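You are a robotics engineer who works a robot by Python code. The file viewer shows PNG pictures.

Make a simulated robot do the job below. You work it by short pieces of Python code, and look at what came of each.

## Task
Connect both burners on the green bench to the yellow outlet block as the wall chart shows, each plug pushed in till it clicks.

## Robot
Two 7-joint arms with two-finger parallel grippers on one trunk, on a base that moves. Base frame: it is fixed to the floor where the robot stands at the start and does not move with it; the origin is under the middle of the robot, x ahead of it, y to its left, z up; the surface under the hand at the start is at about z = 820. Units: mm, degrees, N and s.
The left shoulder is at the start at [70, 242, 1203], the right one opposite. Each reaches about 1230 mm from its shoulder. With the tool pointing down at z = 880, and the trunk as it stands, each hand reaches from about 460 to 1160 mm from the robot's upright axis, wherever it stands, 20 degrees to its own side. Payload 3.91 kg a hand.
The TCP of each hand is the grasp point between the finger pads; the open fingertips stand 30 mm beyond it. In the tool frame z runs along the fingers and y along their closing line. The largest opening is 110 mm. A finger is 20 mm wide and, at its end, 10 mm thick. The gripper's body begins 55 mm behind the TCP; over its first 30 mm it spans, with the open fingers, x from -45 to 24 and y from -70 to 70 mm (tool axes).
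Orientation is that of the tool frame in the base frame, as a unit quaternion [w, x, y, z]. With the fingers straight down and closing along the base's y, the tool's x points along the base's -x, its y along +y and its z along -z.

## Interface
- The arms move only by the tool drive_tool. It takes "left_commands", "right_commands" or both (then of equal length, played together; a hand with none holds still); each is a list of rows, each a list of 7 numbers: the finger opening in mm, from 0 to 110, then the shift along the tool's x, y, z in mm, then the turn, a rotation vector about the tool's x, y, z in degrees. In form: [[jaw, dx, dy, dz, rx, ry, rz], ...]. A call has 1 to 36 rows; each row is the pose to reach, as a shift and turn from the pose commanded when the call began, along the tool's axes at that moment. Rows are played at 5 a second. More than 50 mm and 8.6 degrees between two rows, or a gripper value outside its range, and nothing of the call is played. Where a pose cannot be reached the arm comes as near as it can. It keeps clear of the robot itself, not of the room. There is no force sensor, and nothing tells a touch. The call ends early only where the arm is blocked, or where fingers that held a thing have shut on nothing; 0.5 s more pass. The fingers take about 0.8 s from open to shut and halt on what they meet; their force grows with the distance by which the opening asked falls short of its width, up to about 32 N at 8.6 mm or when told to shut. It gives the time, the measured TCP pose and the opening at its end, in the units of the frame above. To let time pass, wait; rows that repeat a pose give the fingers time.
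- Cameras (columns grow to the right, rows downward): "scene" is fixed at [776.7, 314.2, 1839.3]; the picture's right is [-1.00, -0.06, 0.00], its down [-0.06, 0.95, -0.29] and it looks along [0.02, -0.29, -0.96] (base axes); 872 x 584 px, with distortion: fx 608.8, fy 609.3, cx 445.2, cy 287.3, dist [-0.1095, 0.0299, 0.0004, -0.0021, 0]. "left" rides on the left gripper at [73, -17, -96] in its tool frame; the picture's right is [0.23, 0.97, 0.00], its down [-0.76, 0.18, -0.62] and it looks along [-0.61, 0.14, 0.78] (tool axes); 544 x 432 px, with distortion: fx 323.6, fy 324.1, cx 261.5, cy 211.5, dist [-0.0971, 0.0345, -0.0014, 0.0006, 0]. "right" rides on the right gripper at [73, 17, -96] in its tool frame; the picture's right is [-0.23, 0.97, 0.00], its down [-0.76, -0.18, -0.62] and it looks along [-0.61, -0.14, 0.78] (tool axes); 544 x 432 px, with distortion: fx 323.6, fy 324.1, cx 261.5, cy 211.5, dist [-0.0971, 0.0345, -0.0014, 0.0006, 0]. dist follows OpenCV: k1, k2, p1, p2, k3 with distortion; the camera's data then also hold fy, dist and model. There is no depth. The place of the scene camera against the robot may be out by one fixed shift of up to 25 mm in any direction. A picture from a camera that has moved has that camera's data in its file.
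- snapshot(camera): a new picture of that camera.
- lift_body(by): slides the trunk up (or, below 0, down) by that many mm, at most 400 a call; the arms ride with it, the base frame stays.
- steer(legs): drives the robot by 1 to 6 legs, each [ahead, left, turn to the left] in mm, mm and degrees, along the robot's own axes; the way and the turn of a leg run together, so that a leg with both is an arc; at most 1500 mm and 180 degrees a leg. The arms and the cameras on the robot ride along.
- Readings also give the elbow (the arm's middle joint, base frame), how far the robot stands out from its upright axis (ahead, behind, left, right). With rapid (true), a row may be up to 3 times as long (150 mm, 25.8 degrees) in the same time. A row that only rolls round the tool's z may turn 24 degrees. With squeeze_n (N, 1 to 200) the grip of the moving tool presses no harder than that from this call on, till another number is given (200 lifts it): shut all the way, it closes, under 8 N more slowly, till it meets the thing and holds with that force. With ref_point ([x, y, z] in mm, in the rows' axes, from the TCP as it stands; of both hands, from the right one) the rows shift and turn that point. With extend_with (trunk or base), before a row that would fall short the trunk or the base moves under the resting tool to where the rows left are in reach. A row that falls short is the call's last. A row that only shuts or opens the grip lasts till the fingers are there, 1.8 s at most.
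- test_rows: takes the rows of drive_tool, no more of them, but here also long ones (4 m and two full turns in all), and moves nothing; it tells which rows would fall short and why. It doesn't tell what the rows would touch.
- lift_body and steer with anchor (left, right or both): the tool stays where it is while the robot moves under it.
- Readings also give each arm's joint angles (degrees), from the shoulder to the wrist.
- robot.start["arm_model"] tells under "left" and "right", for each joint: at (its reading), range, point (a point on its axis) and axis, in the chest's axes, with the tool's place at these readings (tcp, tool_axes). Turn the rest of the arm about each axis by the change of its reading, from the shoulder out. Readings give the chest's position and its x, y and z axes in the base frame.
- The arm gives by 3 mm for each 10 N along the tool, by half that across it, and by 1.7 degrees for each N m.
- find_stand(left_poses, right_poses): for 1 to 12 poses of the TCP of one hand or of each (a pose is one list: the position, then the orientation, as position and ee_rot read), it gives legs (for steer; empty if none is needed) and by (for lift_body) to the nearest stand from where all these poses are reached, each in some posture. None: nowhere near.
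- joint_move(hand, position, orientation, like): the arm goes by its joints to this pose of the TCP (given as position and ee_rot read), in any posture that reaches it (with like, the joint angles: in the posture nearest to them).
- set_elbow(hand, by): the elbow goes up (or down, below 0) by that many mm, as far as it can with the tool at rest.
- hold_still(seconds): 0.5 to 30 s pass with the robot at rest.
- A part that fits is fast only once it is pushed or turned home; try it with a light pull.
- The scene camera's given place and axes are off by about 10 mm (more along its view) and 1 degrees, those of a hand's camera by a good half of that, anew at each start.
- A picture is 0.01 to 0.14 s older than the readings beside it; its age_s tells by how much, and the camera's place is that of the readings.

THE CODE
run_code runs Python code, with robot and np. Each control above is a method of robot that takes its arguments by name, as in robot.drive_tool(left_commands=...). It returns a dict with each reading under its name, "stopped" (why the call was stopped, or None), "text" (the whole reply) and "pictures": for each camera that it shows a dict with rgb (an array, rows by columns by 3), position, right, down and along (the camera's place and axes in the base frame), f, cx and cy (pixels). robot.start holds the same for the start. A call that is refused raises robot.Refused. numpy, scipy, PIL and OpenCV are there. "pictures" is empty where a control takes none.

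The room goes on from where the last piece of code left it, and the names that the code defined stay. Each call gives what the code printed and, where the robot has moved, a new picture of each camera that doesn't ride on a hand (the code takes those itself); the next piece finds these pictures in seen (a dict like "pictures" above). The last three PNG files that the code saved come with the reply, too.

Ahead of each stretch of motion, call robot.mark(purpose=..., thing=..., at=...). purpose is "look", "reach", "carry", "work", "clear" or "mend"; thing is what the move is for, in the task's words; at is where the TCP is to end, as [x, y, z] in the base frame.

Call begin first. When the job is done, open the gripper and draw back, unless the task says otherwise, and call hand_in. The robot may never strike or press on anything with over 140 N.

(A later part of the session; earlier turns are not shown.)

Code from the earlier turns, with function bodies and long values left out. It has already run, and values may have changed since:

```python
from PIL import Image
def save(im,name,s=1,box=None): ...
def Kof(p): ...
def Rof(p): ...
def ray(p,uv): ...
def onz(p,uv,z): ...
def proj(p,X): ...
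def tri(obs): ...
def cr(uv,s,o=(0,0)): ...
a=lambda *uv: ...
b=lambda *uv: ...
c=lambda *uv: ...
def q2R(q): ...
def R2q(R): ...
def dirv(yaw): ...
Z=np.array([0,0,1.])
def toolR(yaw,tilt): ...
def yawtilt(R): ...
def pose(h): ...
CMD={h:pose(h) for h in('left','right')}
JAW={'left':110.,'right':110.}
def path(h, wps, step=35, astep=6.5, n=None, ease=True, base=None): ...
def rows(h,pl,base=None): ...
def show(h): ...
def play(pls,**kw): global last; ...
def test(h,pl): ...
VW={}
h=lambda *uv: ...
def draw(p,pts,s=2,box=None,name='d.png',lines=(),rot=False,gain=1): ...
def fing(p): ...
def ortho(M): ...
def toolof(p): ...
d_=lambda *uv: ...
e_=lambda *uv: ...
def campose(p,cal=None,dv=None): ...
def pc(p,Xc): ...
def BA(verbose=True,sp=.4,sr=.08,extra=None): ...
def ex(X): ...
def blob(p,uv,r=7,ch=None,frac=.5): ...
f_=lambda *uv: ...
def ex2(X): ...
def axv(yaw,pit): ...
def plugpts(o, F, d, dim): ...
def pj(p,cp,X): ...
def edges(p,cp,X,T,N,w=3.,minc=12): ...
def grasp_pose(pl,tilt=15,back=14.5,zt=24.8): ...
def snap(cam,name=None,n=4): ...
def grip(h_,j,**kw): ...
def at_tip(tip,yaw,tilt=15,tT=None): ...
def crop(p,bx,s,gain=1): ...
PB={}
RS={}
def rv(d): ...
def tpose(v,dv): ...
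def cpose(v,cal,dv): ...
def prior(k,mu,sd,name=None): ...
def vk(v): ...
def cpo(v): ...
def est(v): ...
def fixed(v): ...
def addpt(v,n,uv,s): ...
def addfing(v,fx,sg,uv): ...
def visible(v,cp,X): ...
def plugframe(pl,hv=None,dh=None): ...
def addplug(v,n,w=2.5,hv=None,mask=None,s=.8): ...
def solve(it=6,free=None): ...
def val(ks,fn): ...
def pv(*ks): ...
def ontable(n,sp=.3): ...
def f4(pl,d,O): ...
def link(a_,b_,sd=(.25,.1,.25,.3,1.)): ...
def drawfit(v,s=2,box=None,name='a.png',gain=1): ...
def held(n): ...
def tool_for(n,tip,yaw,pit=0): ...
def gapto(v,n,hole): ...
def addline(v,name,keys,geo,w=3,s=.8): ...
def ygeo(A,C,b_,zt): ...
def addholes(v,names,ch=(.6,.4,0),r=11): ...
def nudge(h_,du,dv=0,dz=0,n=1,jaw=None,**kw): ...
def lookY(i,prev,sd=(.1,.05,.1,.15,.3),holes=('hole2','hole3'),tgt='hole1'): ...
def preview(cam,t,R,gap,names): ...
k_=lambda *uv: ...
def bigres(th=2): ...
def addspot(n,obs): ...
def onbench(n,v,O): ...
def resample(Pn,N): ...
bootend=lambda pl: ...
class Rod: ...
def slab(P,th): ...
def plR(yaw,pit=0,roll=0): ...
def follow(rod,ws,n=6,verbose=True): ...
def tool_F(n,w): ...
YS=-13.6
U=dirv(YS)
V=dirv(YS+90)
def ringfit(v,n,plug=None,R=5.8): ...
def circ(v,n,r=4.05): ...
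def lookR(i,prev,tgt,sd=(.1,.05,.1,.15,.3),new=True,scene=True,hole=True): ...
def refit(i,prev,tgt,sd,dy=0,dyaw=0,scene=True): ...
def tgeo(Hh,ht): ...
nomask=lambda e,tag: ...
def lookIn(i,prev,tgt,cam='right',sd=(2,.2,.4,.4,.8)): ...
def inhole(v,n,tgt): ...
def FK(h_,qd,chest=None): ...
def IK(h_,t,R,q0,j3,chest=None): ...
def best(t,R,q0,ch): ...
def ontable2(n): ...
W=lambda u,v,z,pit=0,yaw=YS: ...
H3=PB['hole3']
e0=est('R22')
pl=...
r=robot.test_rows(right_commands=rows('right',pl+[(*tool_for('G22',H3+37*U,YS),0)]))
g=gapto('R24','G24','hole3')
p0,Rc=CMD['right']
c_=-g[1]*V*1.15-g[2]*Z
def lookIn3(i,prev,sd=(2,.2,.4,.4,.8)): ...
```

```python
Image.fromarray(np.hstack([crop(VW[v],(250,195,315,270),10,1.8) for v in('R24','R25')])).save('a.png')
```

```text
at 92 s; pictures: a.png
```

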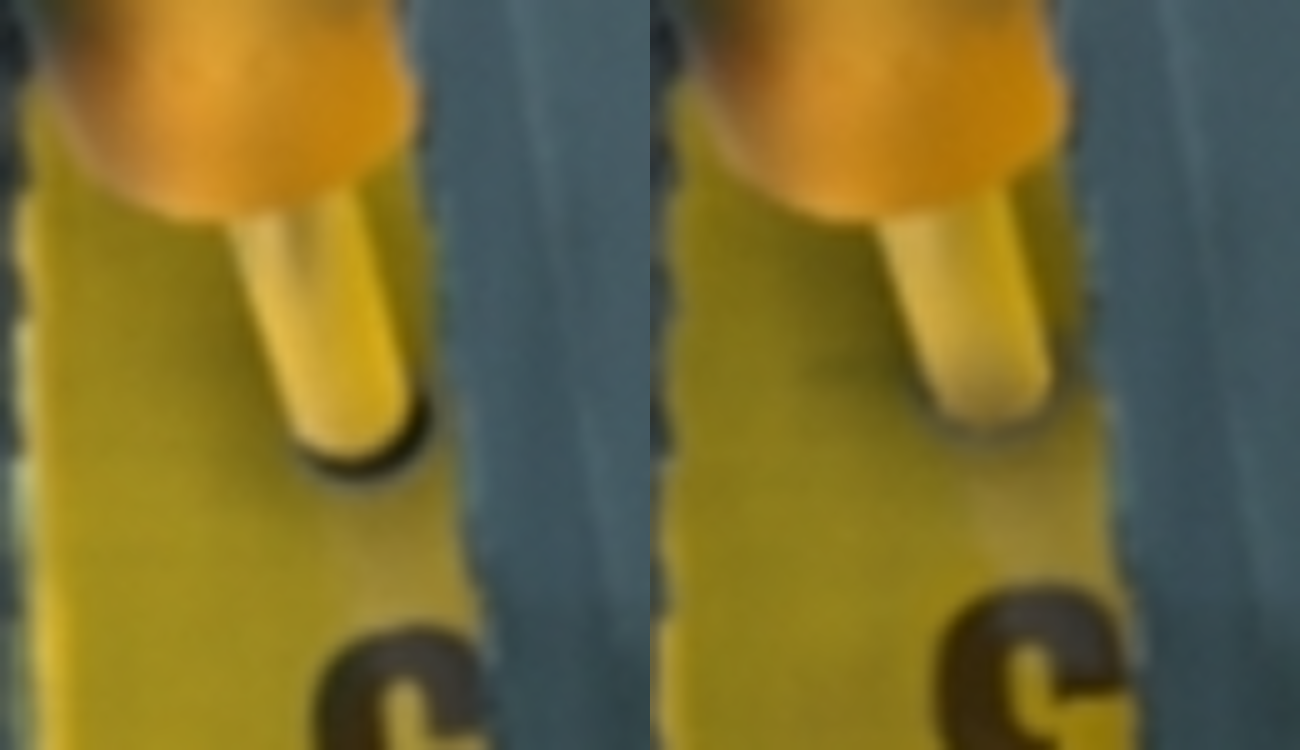

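```python
nudge('right',31,0,.2,n=9)
lookIn3(26,25)
```

```text
right pos [868.6 274.1 877.6] yaw/tilt/roll [-14.08  12.24   0.12] gap 17.4 meas-cmd [-6.35  1.13  0.79] joints [96.2, -17.1, -115.8, 62.3, -84.4, 68.7, -86.4] t 93.9
R26 cam-derived [869.07 273.51 877.01] mean-cmd [-6.11  0.84  0.49] [-14.1   12.2    0.08]
ring R26 holeR [ 0.66 -0.41] [ 53.64 244.21] npx 217 rms 4.7
R26 hole2 [349.22 189.06] [350.32 189.15] [10.91 15.57]
cost 928.6 m 3468
cost 926.0 m 3468
G26 [-15.6   -0.42  28.21   0.46 -11.58] [0.55 0.24 0.76 0.36 0.64]
est-cmd [-6.44  0.43  0.64]
tip-hole (in,left,up,yaw,pitch) [29.86 -0.1  -0.93 -0.02  0.61] [0.67 0.38 0.62 0.36 0.65]
at 94 s; pictures: scene, r.png
```

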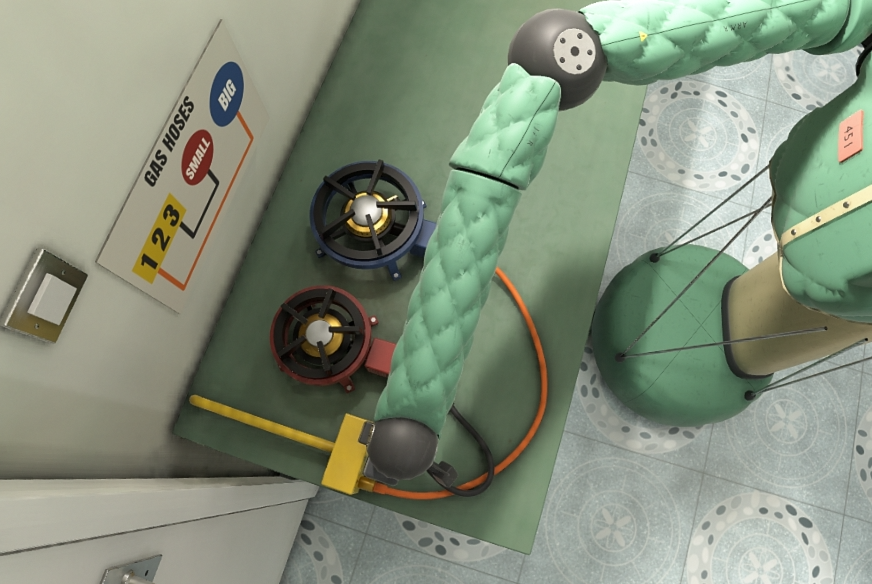

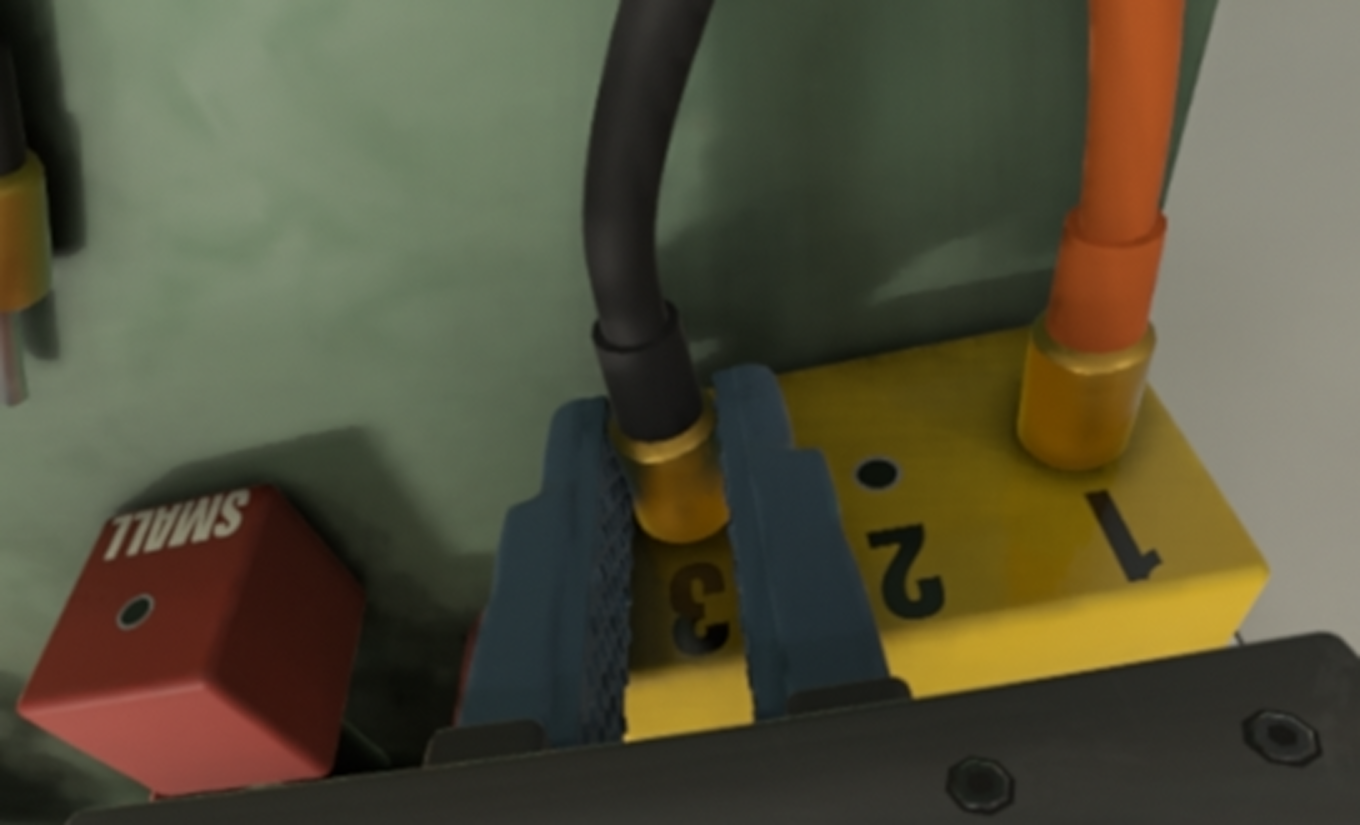

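```python
robot.mark(purpose='work',thing='light pull on the plug in outlet 3',at=list(map(float,est('R26')[0])))
nudge('right',-10,0,0,n=3)
lookIn3(27,26,(2,.1,.2,.2,.3))
q=fixed('R27');print(onz(q,k_(14,400),828.5),onz(q,k_(0,235),828.5))
```

```text
right pos [868.3 273.9 877.2] yaw/tilt/roll [-14.07  12.81   0.31] gap 17.4 meas-cmd [ 3.07 -1.42  0.39] joints [96.6, -16.9, -115.9, 63.3, -85.0, 68.2, -85.5] t 94.6
R27 cam-derived [869.72 271.7  877.26] mean-cmd [ 3.78 -2.52  0.42] [-14.09  12.84   0.32]
ring R27 holeR [-0.24 -0.06] [ 52.37 244.49] npx 229 rms 4.4
R27 hole2 [350.92 187.31] [350.38 188.19] [11.11 15.57]
cost 937.1 m 3515
cost 937.1 m 3515
G27 [-16.04  -0.45  28.71   0.43 -11.26] [0.52 0.22 0.73 0.33 0.57]
est-cmd [ 3.65 -2.21  0.29]
tip-hole (in,left,up,yaw,pitch) [31.07 -0.19 -0.95 -0.04  1.58] [0.64 0.35 0.56 0.32 0.57]
[817.93 152.26 828.5 ] [794.57 185.54 828.5 ]
at 95 s; pictures: scene, r.png
```

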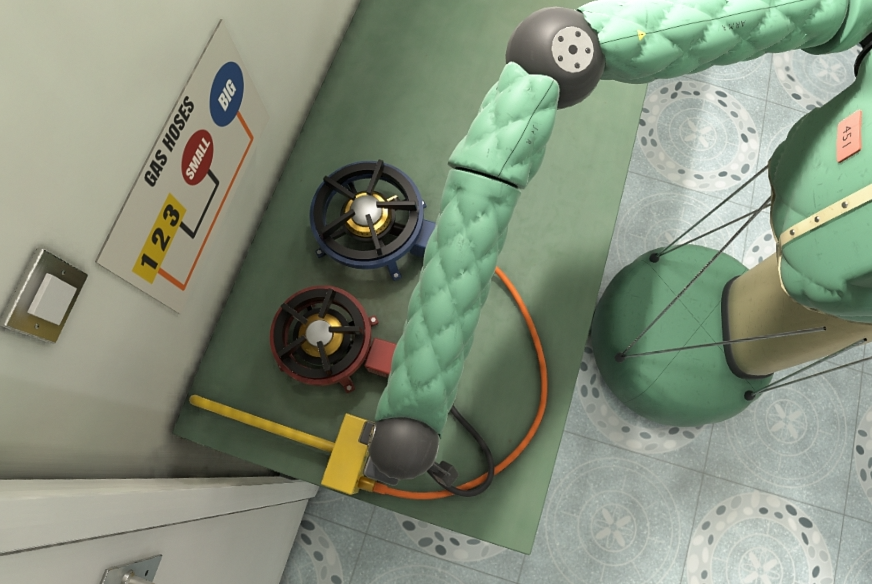

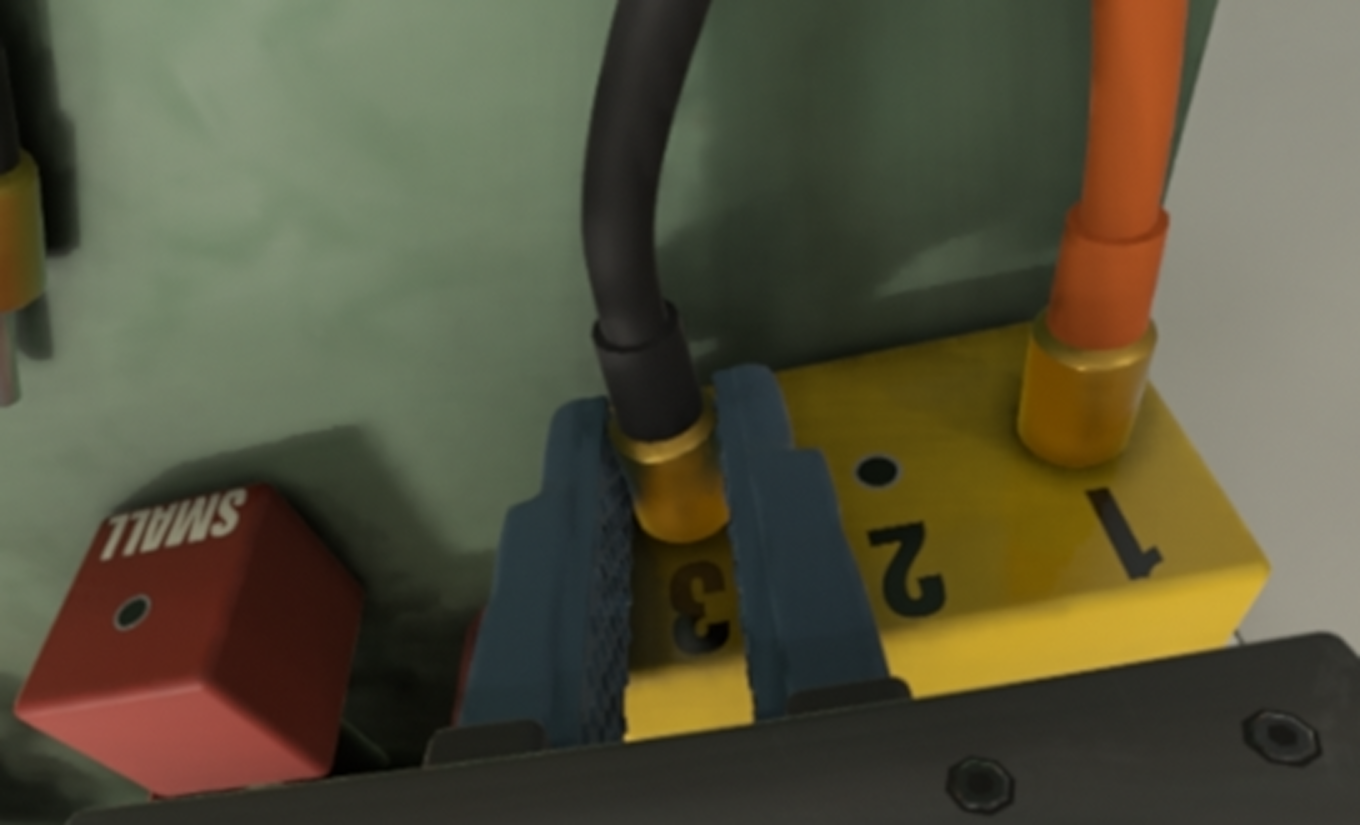

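```python
Tp=onz(q,k_(8,398),828.5);PB['B1b']=np.r_[Tp-30*dirv(-49),-49,0];ontable2('B1b')
for w in(5,3,2): addplug('R27','B1b',w);solve()
pv('B1b')
pl_=PB['B1b'].copy();pl_[2]=828.5
tg,Rg=grasp_pose(pl_,zt=24.1,back=14)
p0,Rc=CMD['right'];p1=p0+3.5*U;p2=p1-Rc[:,2]*38-8*U
robot.mark(purpose='clear',thing='black hose plug in outlet 3',at=list(map(float,p2)))
JAW['right']=36
pl=path('right',[(p2,Rc,36),(tg-Rg[:,2]*42,Rg,40)],step=22,base=(p1,Rc))
play({'right':[(p1,Rc,25),(p1,Rc,36)]+pl[:3]})
robot.mark(purpose='reach',thing='other plug of the black hose',at=list(map(float,tg)))
play({'right':pl[3:]})
p=snap('right','R28');snap('scene','SR28');q=fixed('R28')
X=plugpts(q['position'],PB['B1b'][:3],axv(*PB['B1b'][3:]),PB['dim'])[0]
draw(q,proj(q,np.r_[X,[PB['holeR'],PB['holeB'],PB['hole3']]]),2.5,lines=fing(q),name='r.png',gain=1.3)
```

```text
cost 962.1 m 3538
cost 952.6 m 3551
cost 949.9 m 3550
B1b [797.75 175.65 828.49 -52.16   0.03] [0.31 0.59 0.65 0.27 0.51]
right pos [851.7 278.  915.8] yaw/tilt/roll [-15.01  12.71   0.28] gap 35.4 meas-cmd [ 0.66 -0.33  1.91] joints [99.4, -16.3, -114.1, 66.2, -83.9, 70.2, -83.0] t 96.0
right pos [778.4 199.8 895. ] yaw/tilt/roll [-52.02  15.01   0.16] gap 38.5 meas-cmd [-0.27 -0.42  2.65] joints [103.4, -12.2, -118.3, 81.3, -81.2, 73.2, -38.2] t 97.9
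R28 cam-derived [779.89 199.17 894.55] mean-cmd [ 0.47 -0.73  2.43] [-52.07  14.99   0.16]
at 98 s; pictures: scene, r.png
```

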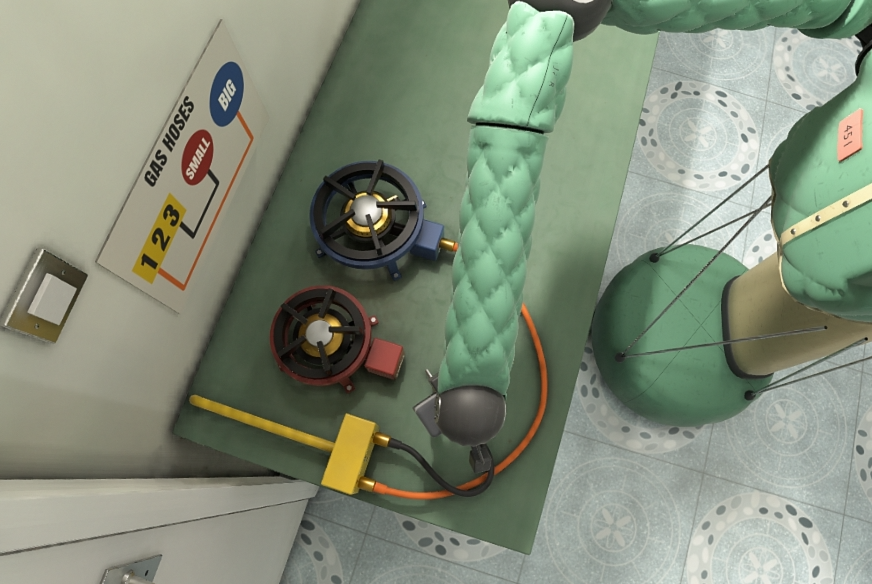

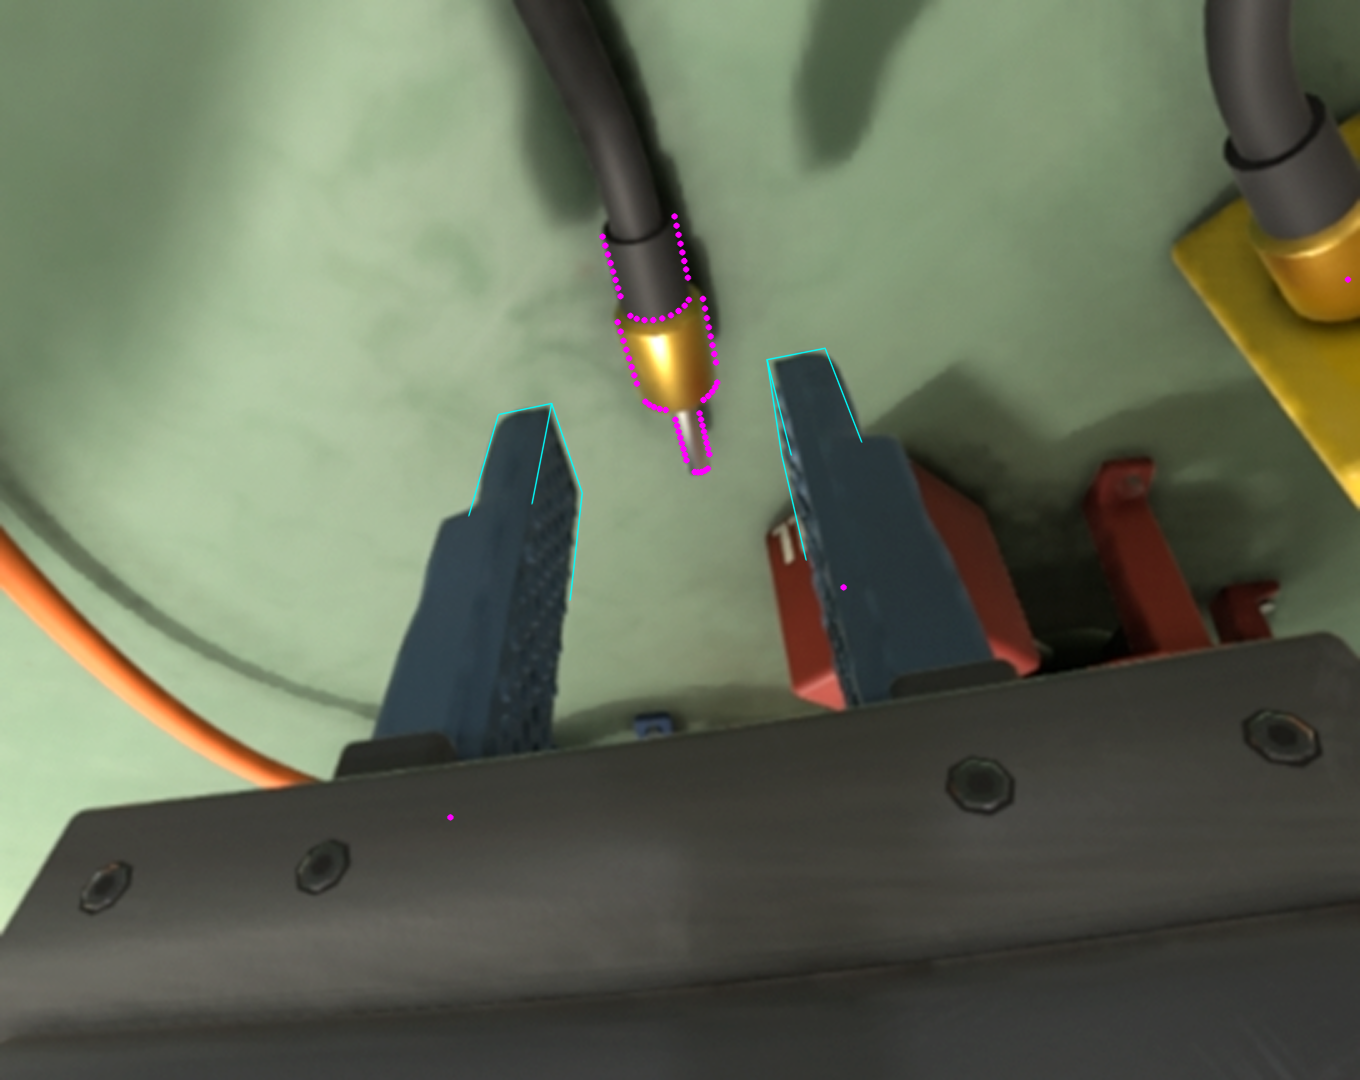

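```python
for w in(2,1.5): addplug('R28','B1b',w);solve()
pv('B1b','dR28','zt')
pl_=PB['B1b'];Rg=toolR(pl_[3],15);gc=pl_[:3]-14*axv(*pl_[3:]);tg=gc-Rg[:,2]*(851.9-gc[2])/np.cos(np.radians(15));print(gc,tg)
CMD['right']=est('R28')
play({'right':path('right',[(tg,Rg,34)],step=14)+[(tg,Rg,34),(tg,Rg,0)]});p=snap('right','R29')
t4,R4=est('R29');PB['G29']=np.r_[R4.T@(PB['B1b'][:3]-t4),0,-15.];print(PB['G29']);PB['G29'][1]=-.3
onbench('G29','R29','B1b')
for w in(3.5,2,1.5): addplug('R29','G29',w,'R29');solve()
pv('G29','dR29');drawfit('R29',5,(160,90,380,270),'a.png',1.4)
```

```text
cost 976.2 m 3624
cost 962.7 m 3622
B1b [797.75 175.4  828.42 -52.21   0.1 ] [0.3  0.51 0.62 0.17 0.34]
dR28 [-0.08  0.32 -0.17  0.01  0.    0.01] [0.31 0.39 0.41 0.06 0.06 0.06]
zt [819.09] [0.47]
[789.17 186.46 828.39] [785.31 191.44 851.9 ]
right pos [786.1 190.7 852.8] yaw/tilt/roll [-52.06  14.9   -0.14] gap 17.5 meas-cmd [ 0.79 -0.74  0.9 ] joints [99.7, -11.7, -119.3, 80.2, -84.4, 72.6, -38.3] t 99.6
R29 cam-derived [787.   190.81 852.09] mean-cmd [ 1.24 -0.69  0.55] [-52.09  14.86  -0.12]
[-12.2   -0.55  28.1    0.   -15.  ]
cost 994.8 m 3683
cost 979.1 m 3680
cost 971.2 m 3676
G29 [-12.53  -0.27  27.54  -0.02 -14.83] [0.49 0.16 0.74 0.17 0.32]
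dR29 [-0.12  0.16 -0.39  0.    0.   -0.  ] [0.51 0.49 0.4  0.06 0.06 0.06]
at 100 s; pictures: scene, a.png
```

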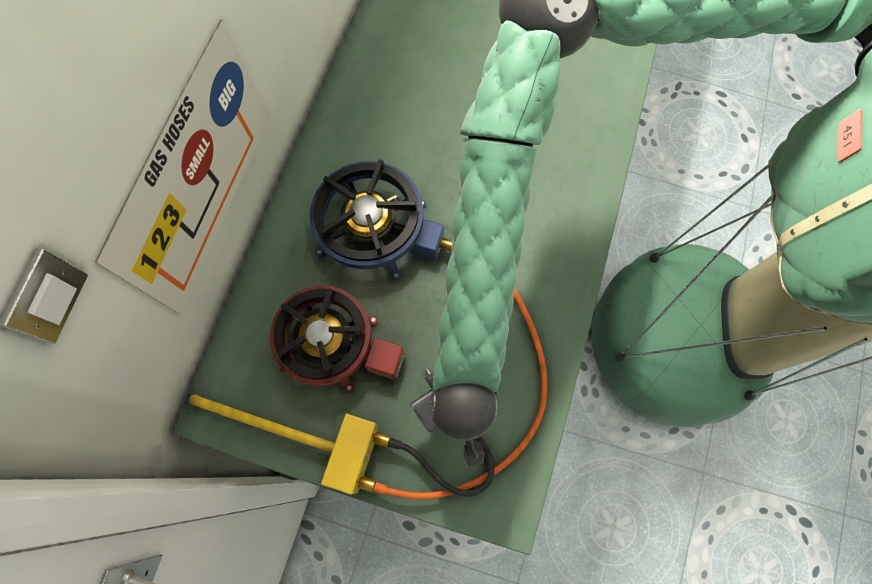

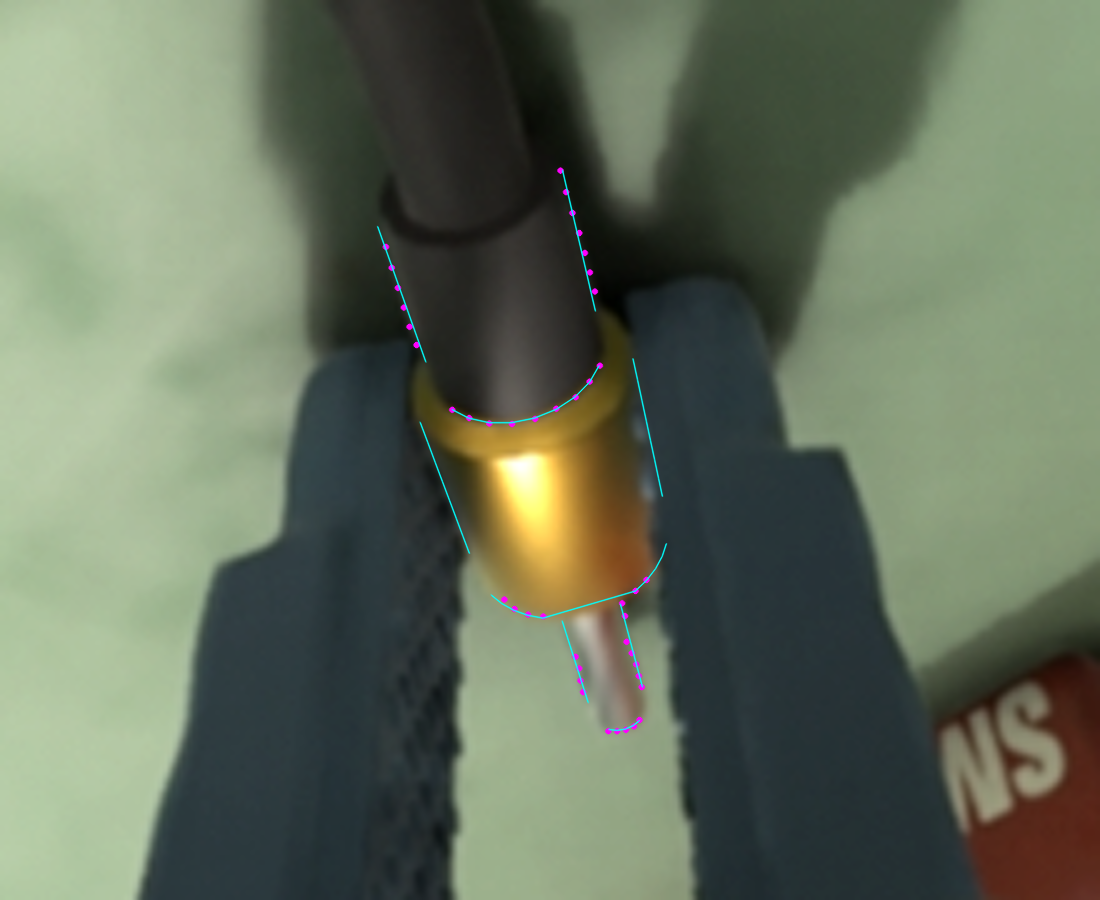

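```python
HR=PB['holeR']
robot.mark(purpose='carry',thing='black hose plug to the SMALL burner',at=list(map(float,tool_for('G29',HR-16*U,YS)[0])))
p0,Rc=CMD['right']
pl=path('right',[(p0+[0,-4,24],toolR(-46,15),0),(*tool_for('G29',HR-30*U+5*Z,YS-3),0),(*tool_for('G29',HR-17*U,YS),0)],step=16,astep=6);print(len(pl))
play({'right':pl});lookR(30,29,'holeR',(.25,.3,.25,2,1.),scene=False);save(VW['R30']['rgb'],'r.png',2)
```

```text
10
right pos [795.1 161.2 875.5] yaw/tilt/roll [-13.57  14.83  -0.2 ] gap 17.5 meas-cmd [-0.28 -2.23 -2.59] joints [102.0, -5.3, -118.1, 88.8, -92.3, 65.5, -71.4] t 102.1
R30 cam-derived [796.85 161.07 875.33] mean-cmd [ 0.59 -2.29 -2.67] [-13.55  14.74  -0.18]
cost 1011.2 m 3735
ring R30 holeR [ 0.44 -0.36] [292.3  248.23] npx 173 rms 3.1
cost 995.3 m 3736
G30 [-12.8   -0.41  27.71  -0.35 -14.47] [0.47 0.16 0.71 0.18 0.35]
est-cmd [ 0.62 -2.67 -2.43]
tip-hole (in,left,up,yaw,pitch) [-15.49  -2.88  -2.41  -0.3    0.28] [0.77 0.2  0.52 0.19 0.36]
at 102 s; pictures: scene, a.png, r.png
```

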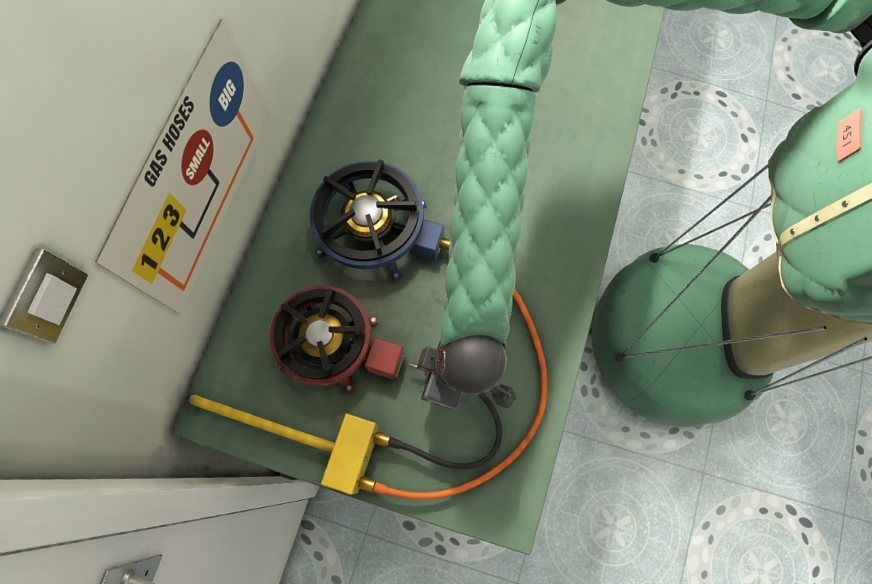

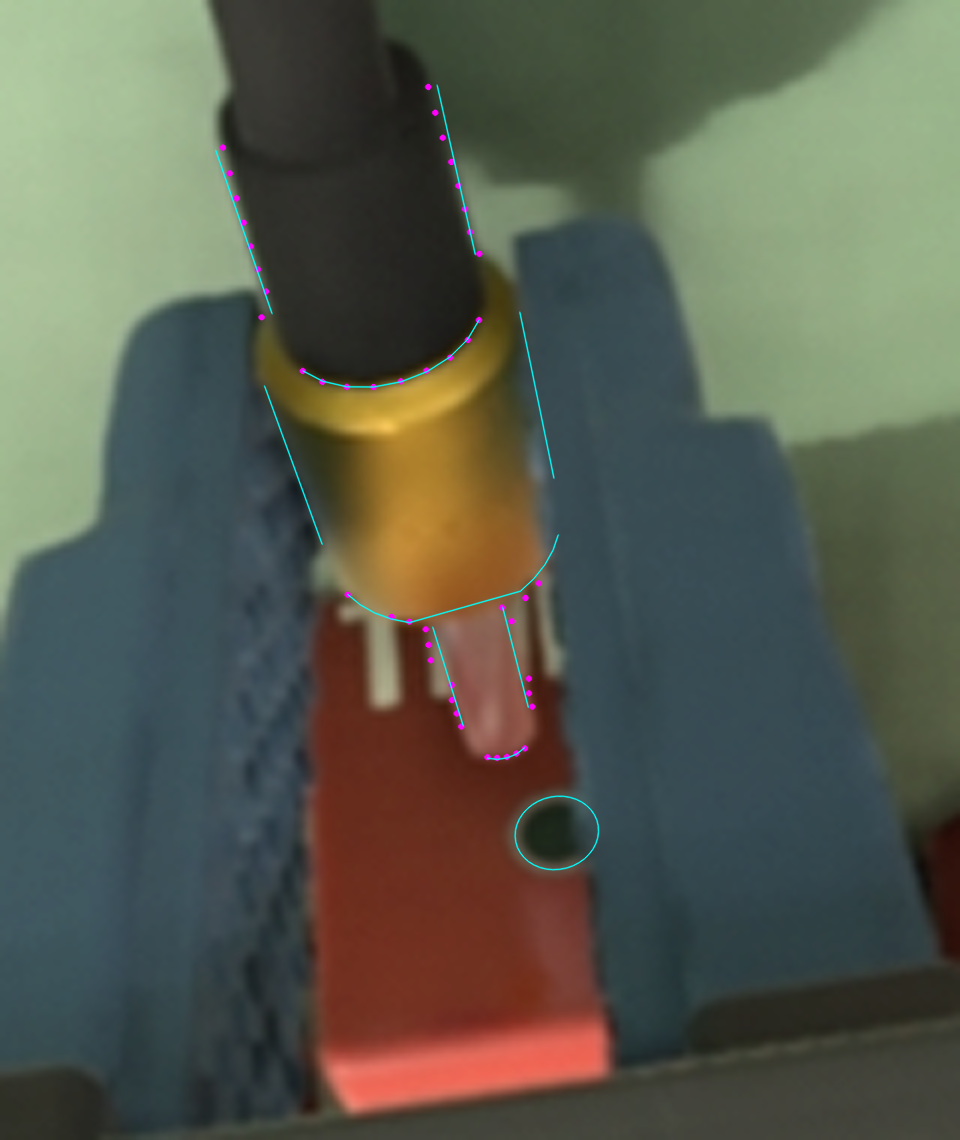

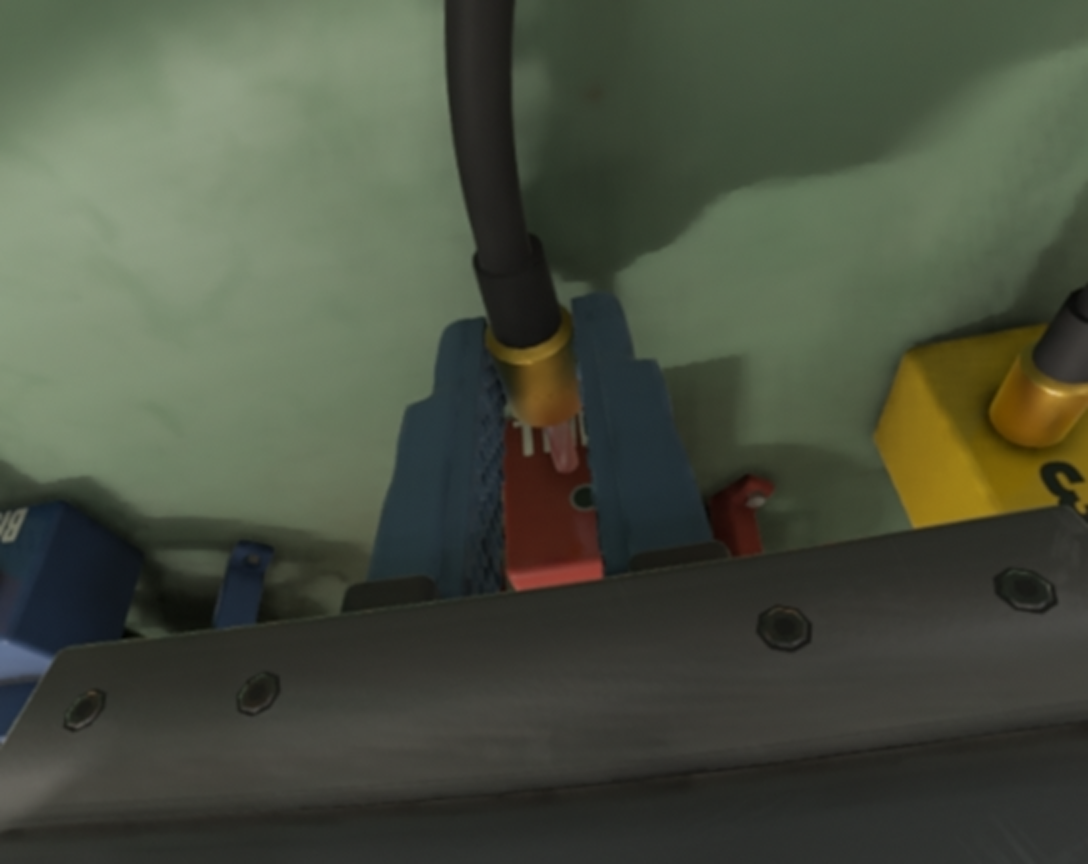

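```python
robot.mark(purpose='work',thing='push the black hose plug into the SMALL burner',at=list(map(float,tool_for('G30',HR+29*U,YS)[0])))
nudge('right',11.5,2.7,2.4,n=3)
lookR(31,30,'holeR',scene=False)
for v in('R30','R31'): print(len(addline(v,'top',['holeR','htop'],tgeo,w=4)))
addspot('spB',[(v,proj(fixed(v),PB['spB'])) for v in('R30','R31')])
solve();g=gapto('R31','G31','holeR')
q=fixed('SR31');F,a_=plugframe(PB['G31'],'R31',PB['dR31']);draw(q,proj(q,[PB['holeR'],F+29.8*a_,PB['holeR']+20.7*Z+24*V,PB['holeR']+20.7*Z-24*V]),12,(360,330,440,390),'b.png')
```

```text
right pos [806.4 162.9 879.1] yaw/tilt/roll [-13.57  14.83  -0.2 ] gap 17.5 meas-cmd [-0.79 -0.45 -1.39] joints [102.0, -5.6, -118.3, 87.2, -91.4, 65.2, -72.8] t 103.1
R31 cam-derived [806.89 162.06 878.97] mean-cmd [-0.55 -0.87 -1.45] [-13.61  14.84  -0.21]
cost 1018.5 m 3800
ring R31 holeR [-0.6   0.06] [280.97 235.61] npx 157 rms 3.9
cost 1015.0 m 3802
G31 [-12.89  -0.41  27.79  -0.34 -14.39] [0.44 0.15 0.68 0.14 0.32]
est-cmd [-0.42 -0.4  -1.52]
tip-hole (in,left,up,yaw,pitch) [-5.45  1.81  0.99 -0.34  0.45] [0.73 0.17 0.5  0.15 0.32]
0
9
spB R30 [-0.52  0.58] [769.11 189.5  819.12]
spB R31 [0.34 0.84] [769.33 189.77 819.12]
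cost 1022.2 m 3815
tip-hole (in,left,up,yaw,pitch) [-5.79  1.81  1.29 -0.32  0.46] [0.61 0.16 0.44 0.15 0.32]
at 103 s; pictures: scene, a.png, b.png
```

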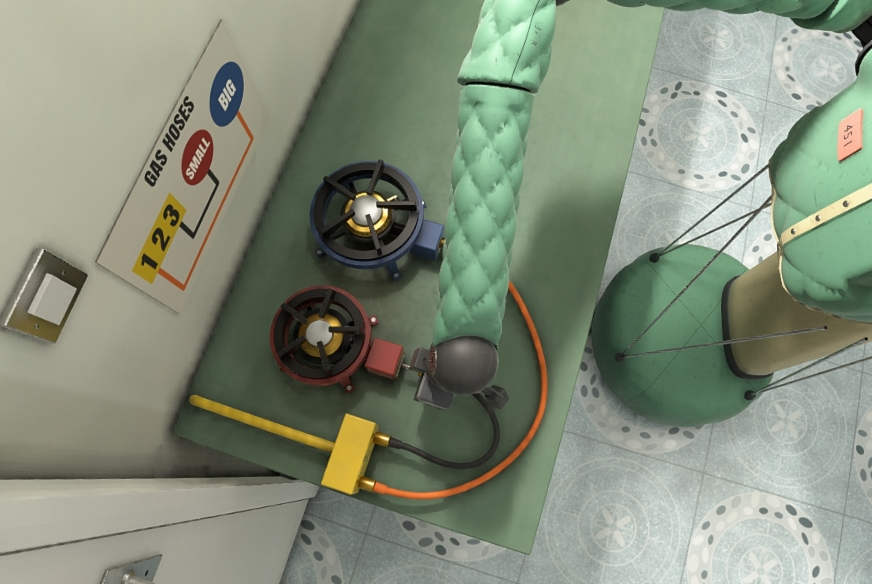

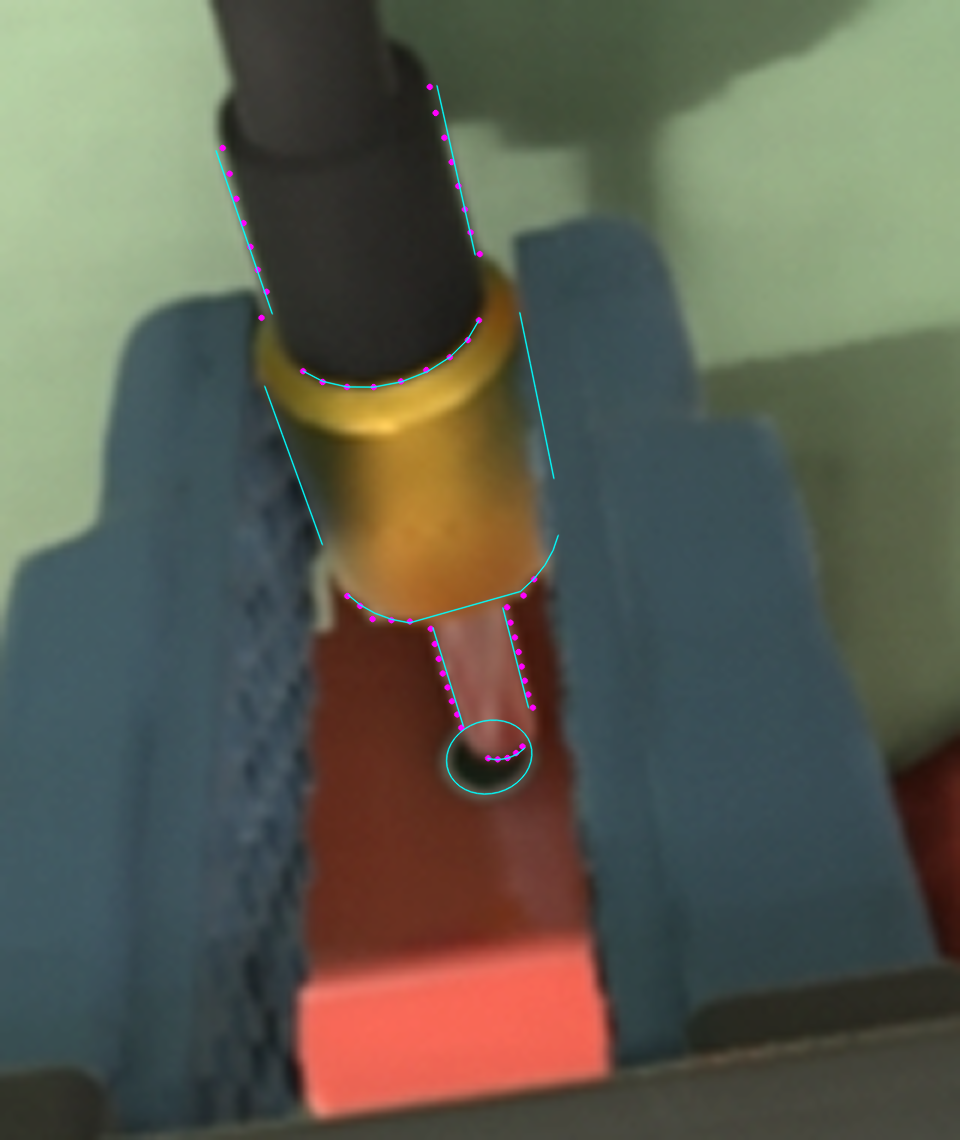

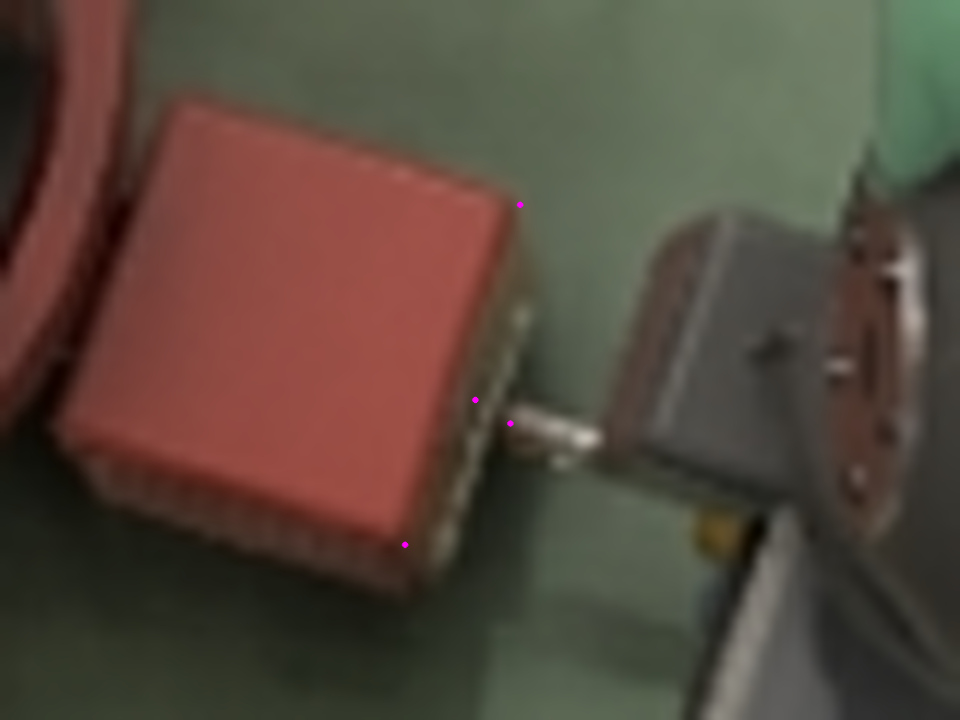

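```python
nudge('right',3,-1.8,-1.1)
lookR(32,31,'holeR',scene=False)
addline('R32','top',['holeR','htop'],tgeo,w=4);addspot('spB',[('R32',proj(fixed('R32'),PB['spB']))]);solve();g=gapto('R32','G32','holeR')
```

```text
right pos [810.7 159.1 878.5] yaw/tilt/roll [-13.69  14.83  -0.19] gap 17.5 meas-cmd [ 1.01 -1.79 -0.89] joints [101.9, -5.4, -118.4, 87.1, -91.5, 65.1, -73.1] t 103.6
R32 cam-derived [810.69 159.92 877.81] mean-cmd [ 1.01 -1.38 -1.23] [-13.65  14.79  -0.21]
cost 1046.7 m 3879
ring R32 holeR [-0.43  1.7 ] [283.71 234.5 ] npx 159 rms 5.1
cost 1050.9 m 3880
G32 [-13.06  -0.38  27.84  -0.27 -13.9 ] [0.43 0.15 0.66 0.14 0.33]
est-cmd [ 0.47 -0.82 -2.3 ]
tip-hole (in,left,up,yaw,pitch) [-1.37 -0.1  -0.79 -0.3   0.87] [0.71 0.16 0.5  0.15 0.34]
spB R32 [ 0.58 -0.36] [769.05 189.92 819.18]
cost 1060.6 m 3890
tip-hole (in,left,up,yaw,pitch) [-1.53 -0.17 -0.06 -0.28  0.88] [0.58 0.16 0.45 0.15 0.34]
at 104 s; pictures: scene, a.png
```

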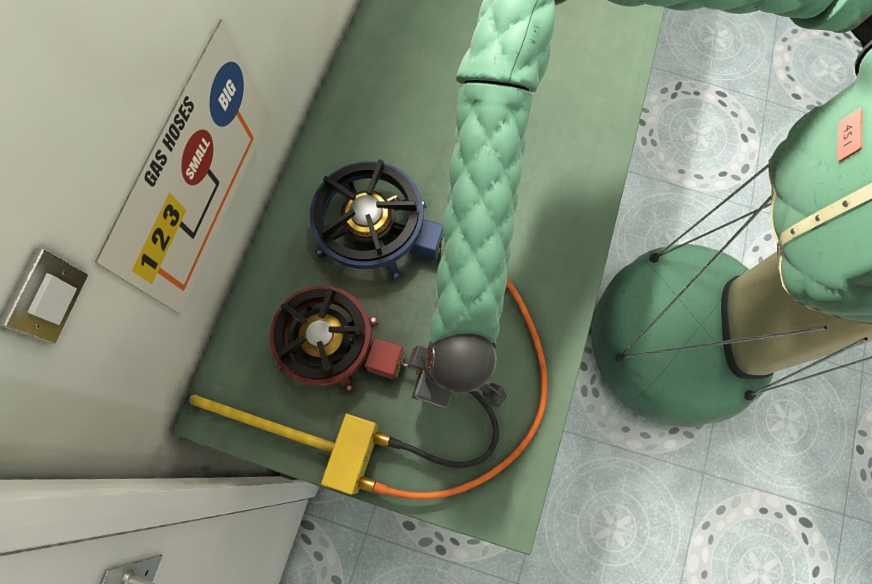

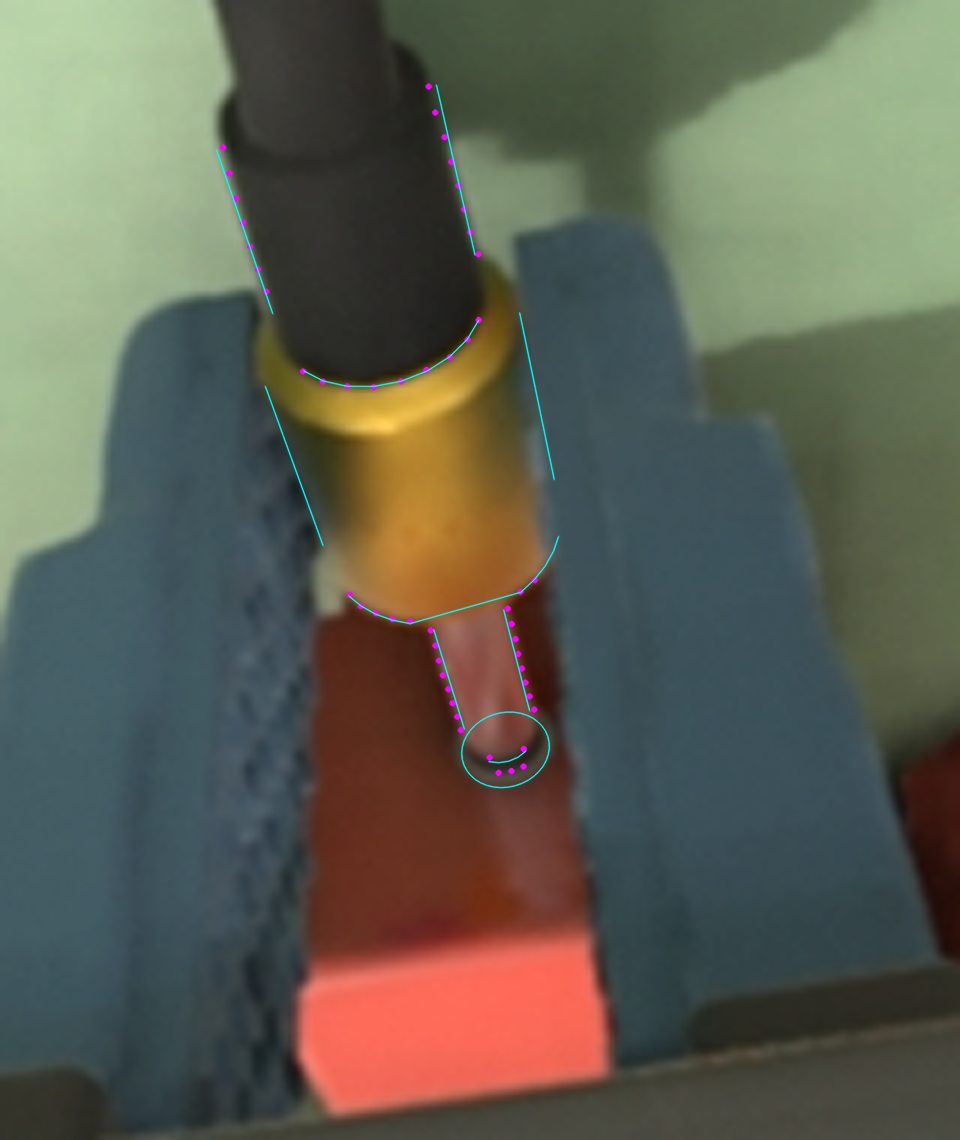

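```python
del RS['pt','R32','holeR'];addplug('R32','G32',1.5,'R32',lambda e,tag:tag!='t');solve();g=gapto('R32','G32','holeR')
nudge('right',8.5,0,-np.clip(g[2],-.4,.4)*.5,n=3)
lookIn(33,32,'holeR')
Image.fromarray(np.hstack([crop(VW[v],(250,195,315,280),10,1.8) for v in('R32','R33')])).save('a.png')
```

```text
cost 1044.8 m 3884
tip-hole (in,left,up,yaw,pitch) [-1.6  -0.45  0.13 -0.35  0.6 ] [0.58 0.26 0.48 0.15 0.39]
right pos [817.1 157.8 877.8] yaw/tilt/roll [-13.45  14.48  -0.14] gap 17.5 meas-cmd [-0.85 -1.1  -1.52] joints [101.7, -5.1, -118.3, 86.3, -91.2, 65.0, -74.3] t 104.6
R33 cam-derived [818.11 158.23 878.3 ] mean-cmd [-0.34 -0.88 -1.27] [-13.42  14.52  -0.18]
cost 1058.2 m 3936
cost 1055.9 m 3935
G33 [-13.3   -0.43  28.18  -0.28 -13.89] [0.5  0.21 0.71 0.31 0.58]
est-cmd [-0.34 -0.88 -1.26]
tip-hole (in,left,up,yaw,pitch) [ 6.57 -0.21 -0.22 -0.09  0.63] [0.78 0.66 0.63 0.31 0.59]
at 105 s; pictures: scene, a.png
```

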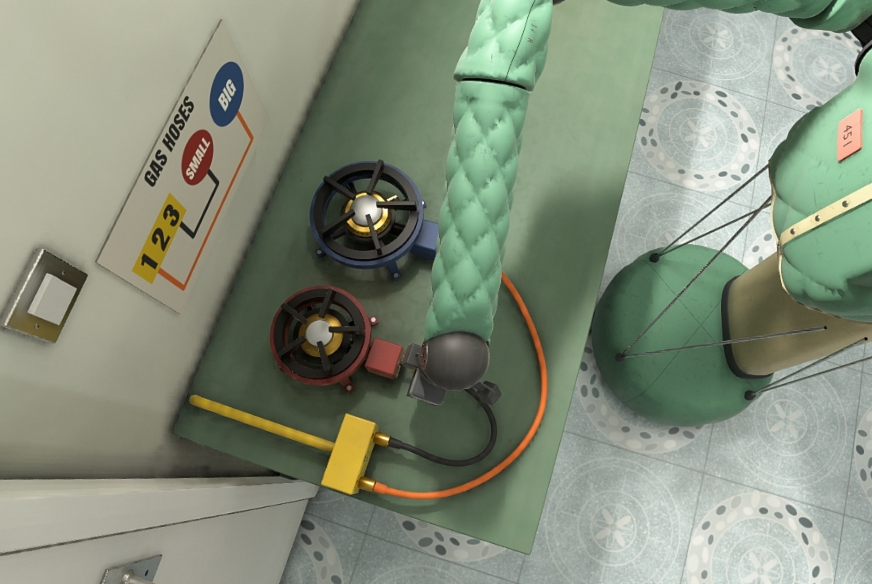

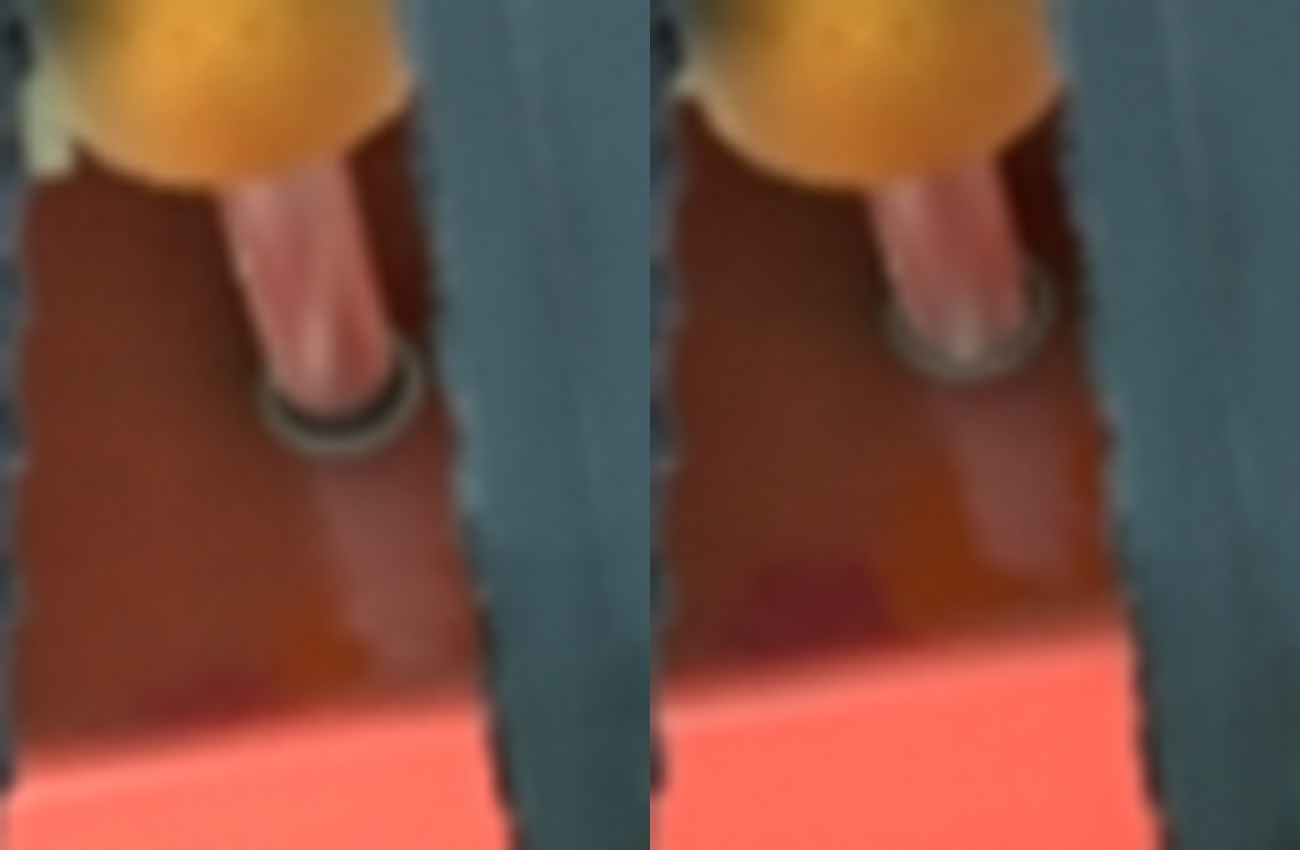

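```python
nudge('right',30,0,0,n=9)
lookIn(34,33,'holeR',sd=(2,.1,.2,.2,.3))
```

```text
right pos [840.3 152.5 878.5] yaw/tilt/roll [-13.44  14.02  -0.2 ] gap 17.5 meas-cmd [-6.81  0.66 -0.82] joints [100.8, -4.6, -118.1, 83.4, -90.3, 65.2, -77.9] t 106.8
R34 cam-derived [841.13 152.12 878.09] mean-cmd [-6.39  0.47 -1.02] [-13.48  14.03  -0.27]
cost 1077.8 m 3983
cost 1076.3 m 3984
G34 [-13.38  -0.44  28.26  -0.32 -13.79] [0.49 0.21 0.7  0.3  0.53]
est-cmd [-6.61  0.52 -1.35]
tip-hole (in,left,up,yaw,pitch) [30.04 -0.45 -0.78 -0.19  0.24] [0.76 0.66 0.61 0.3  0.53]
at 107 s; pictures: scene, a.png
```

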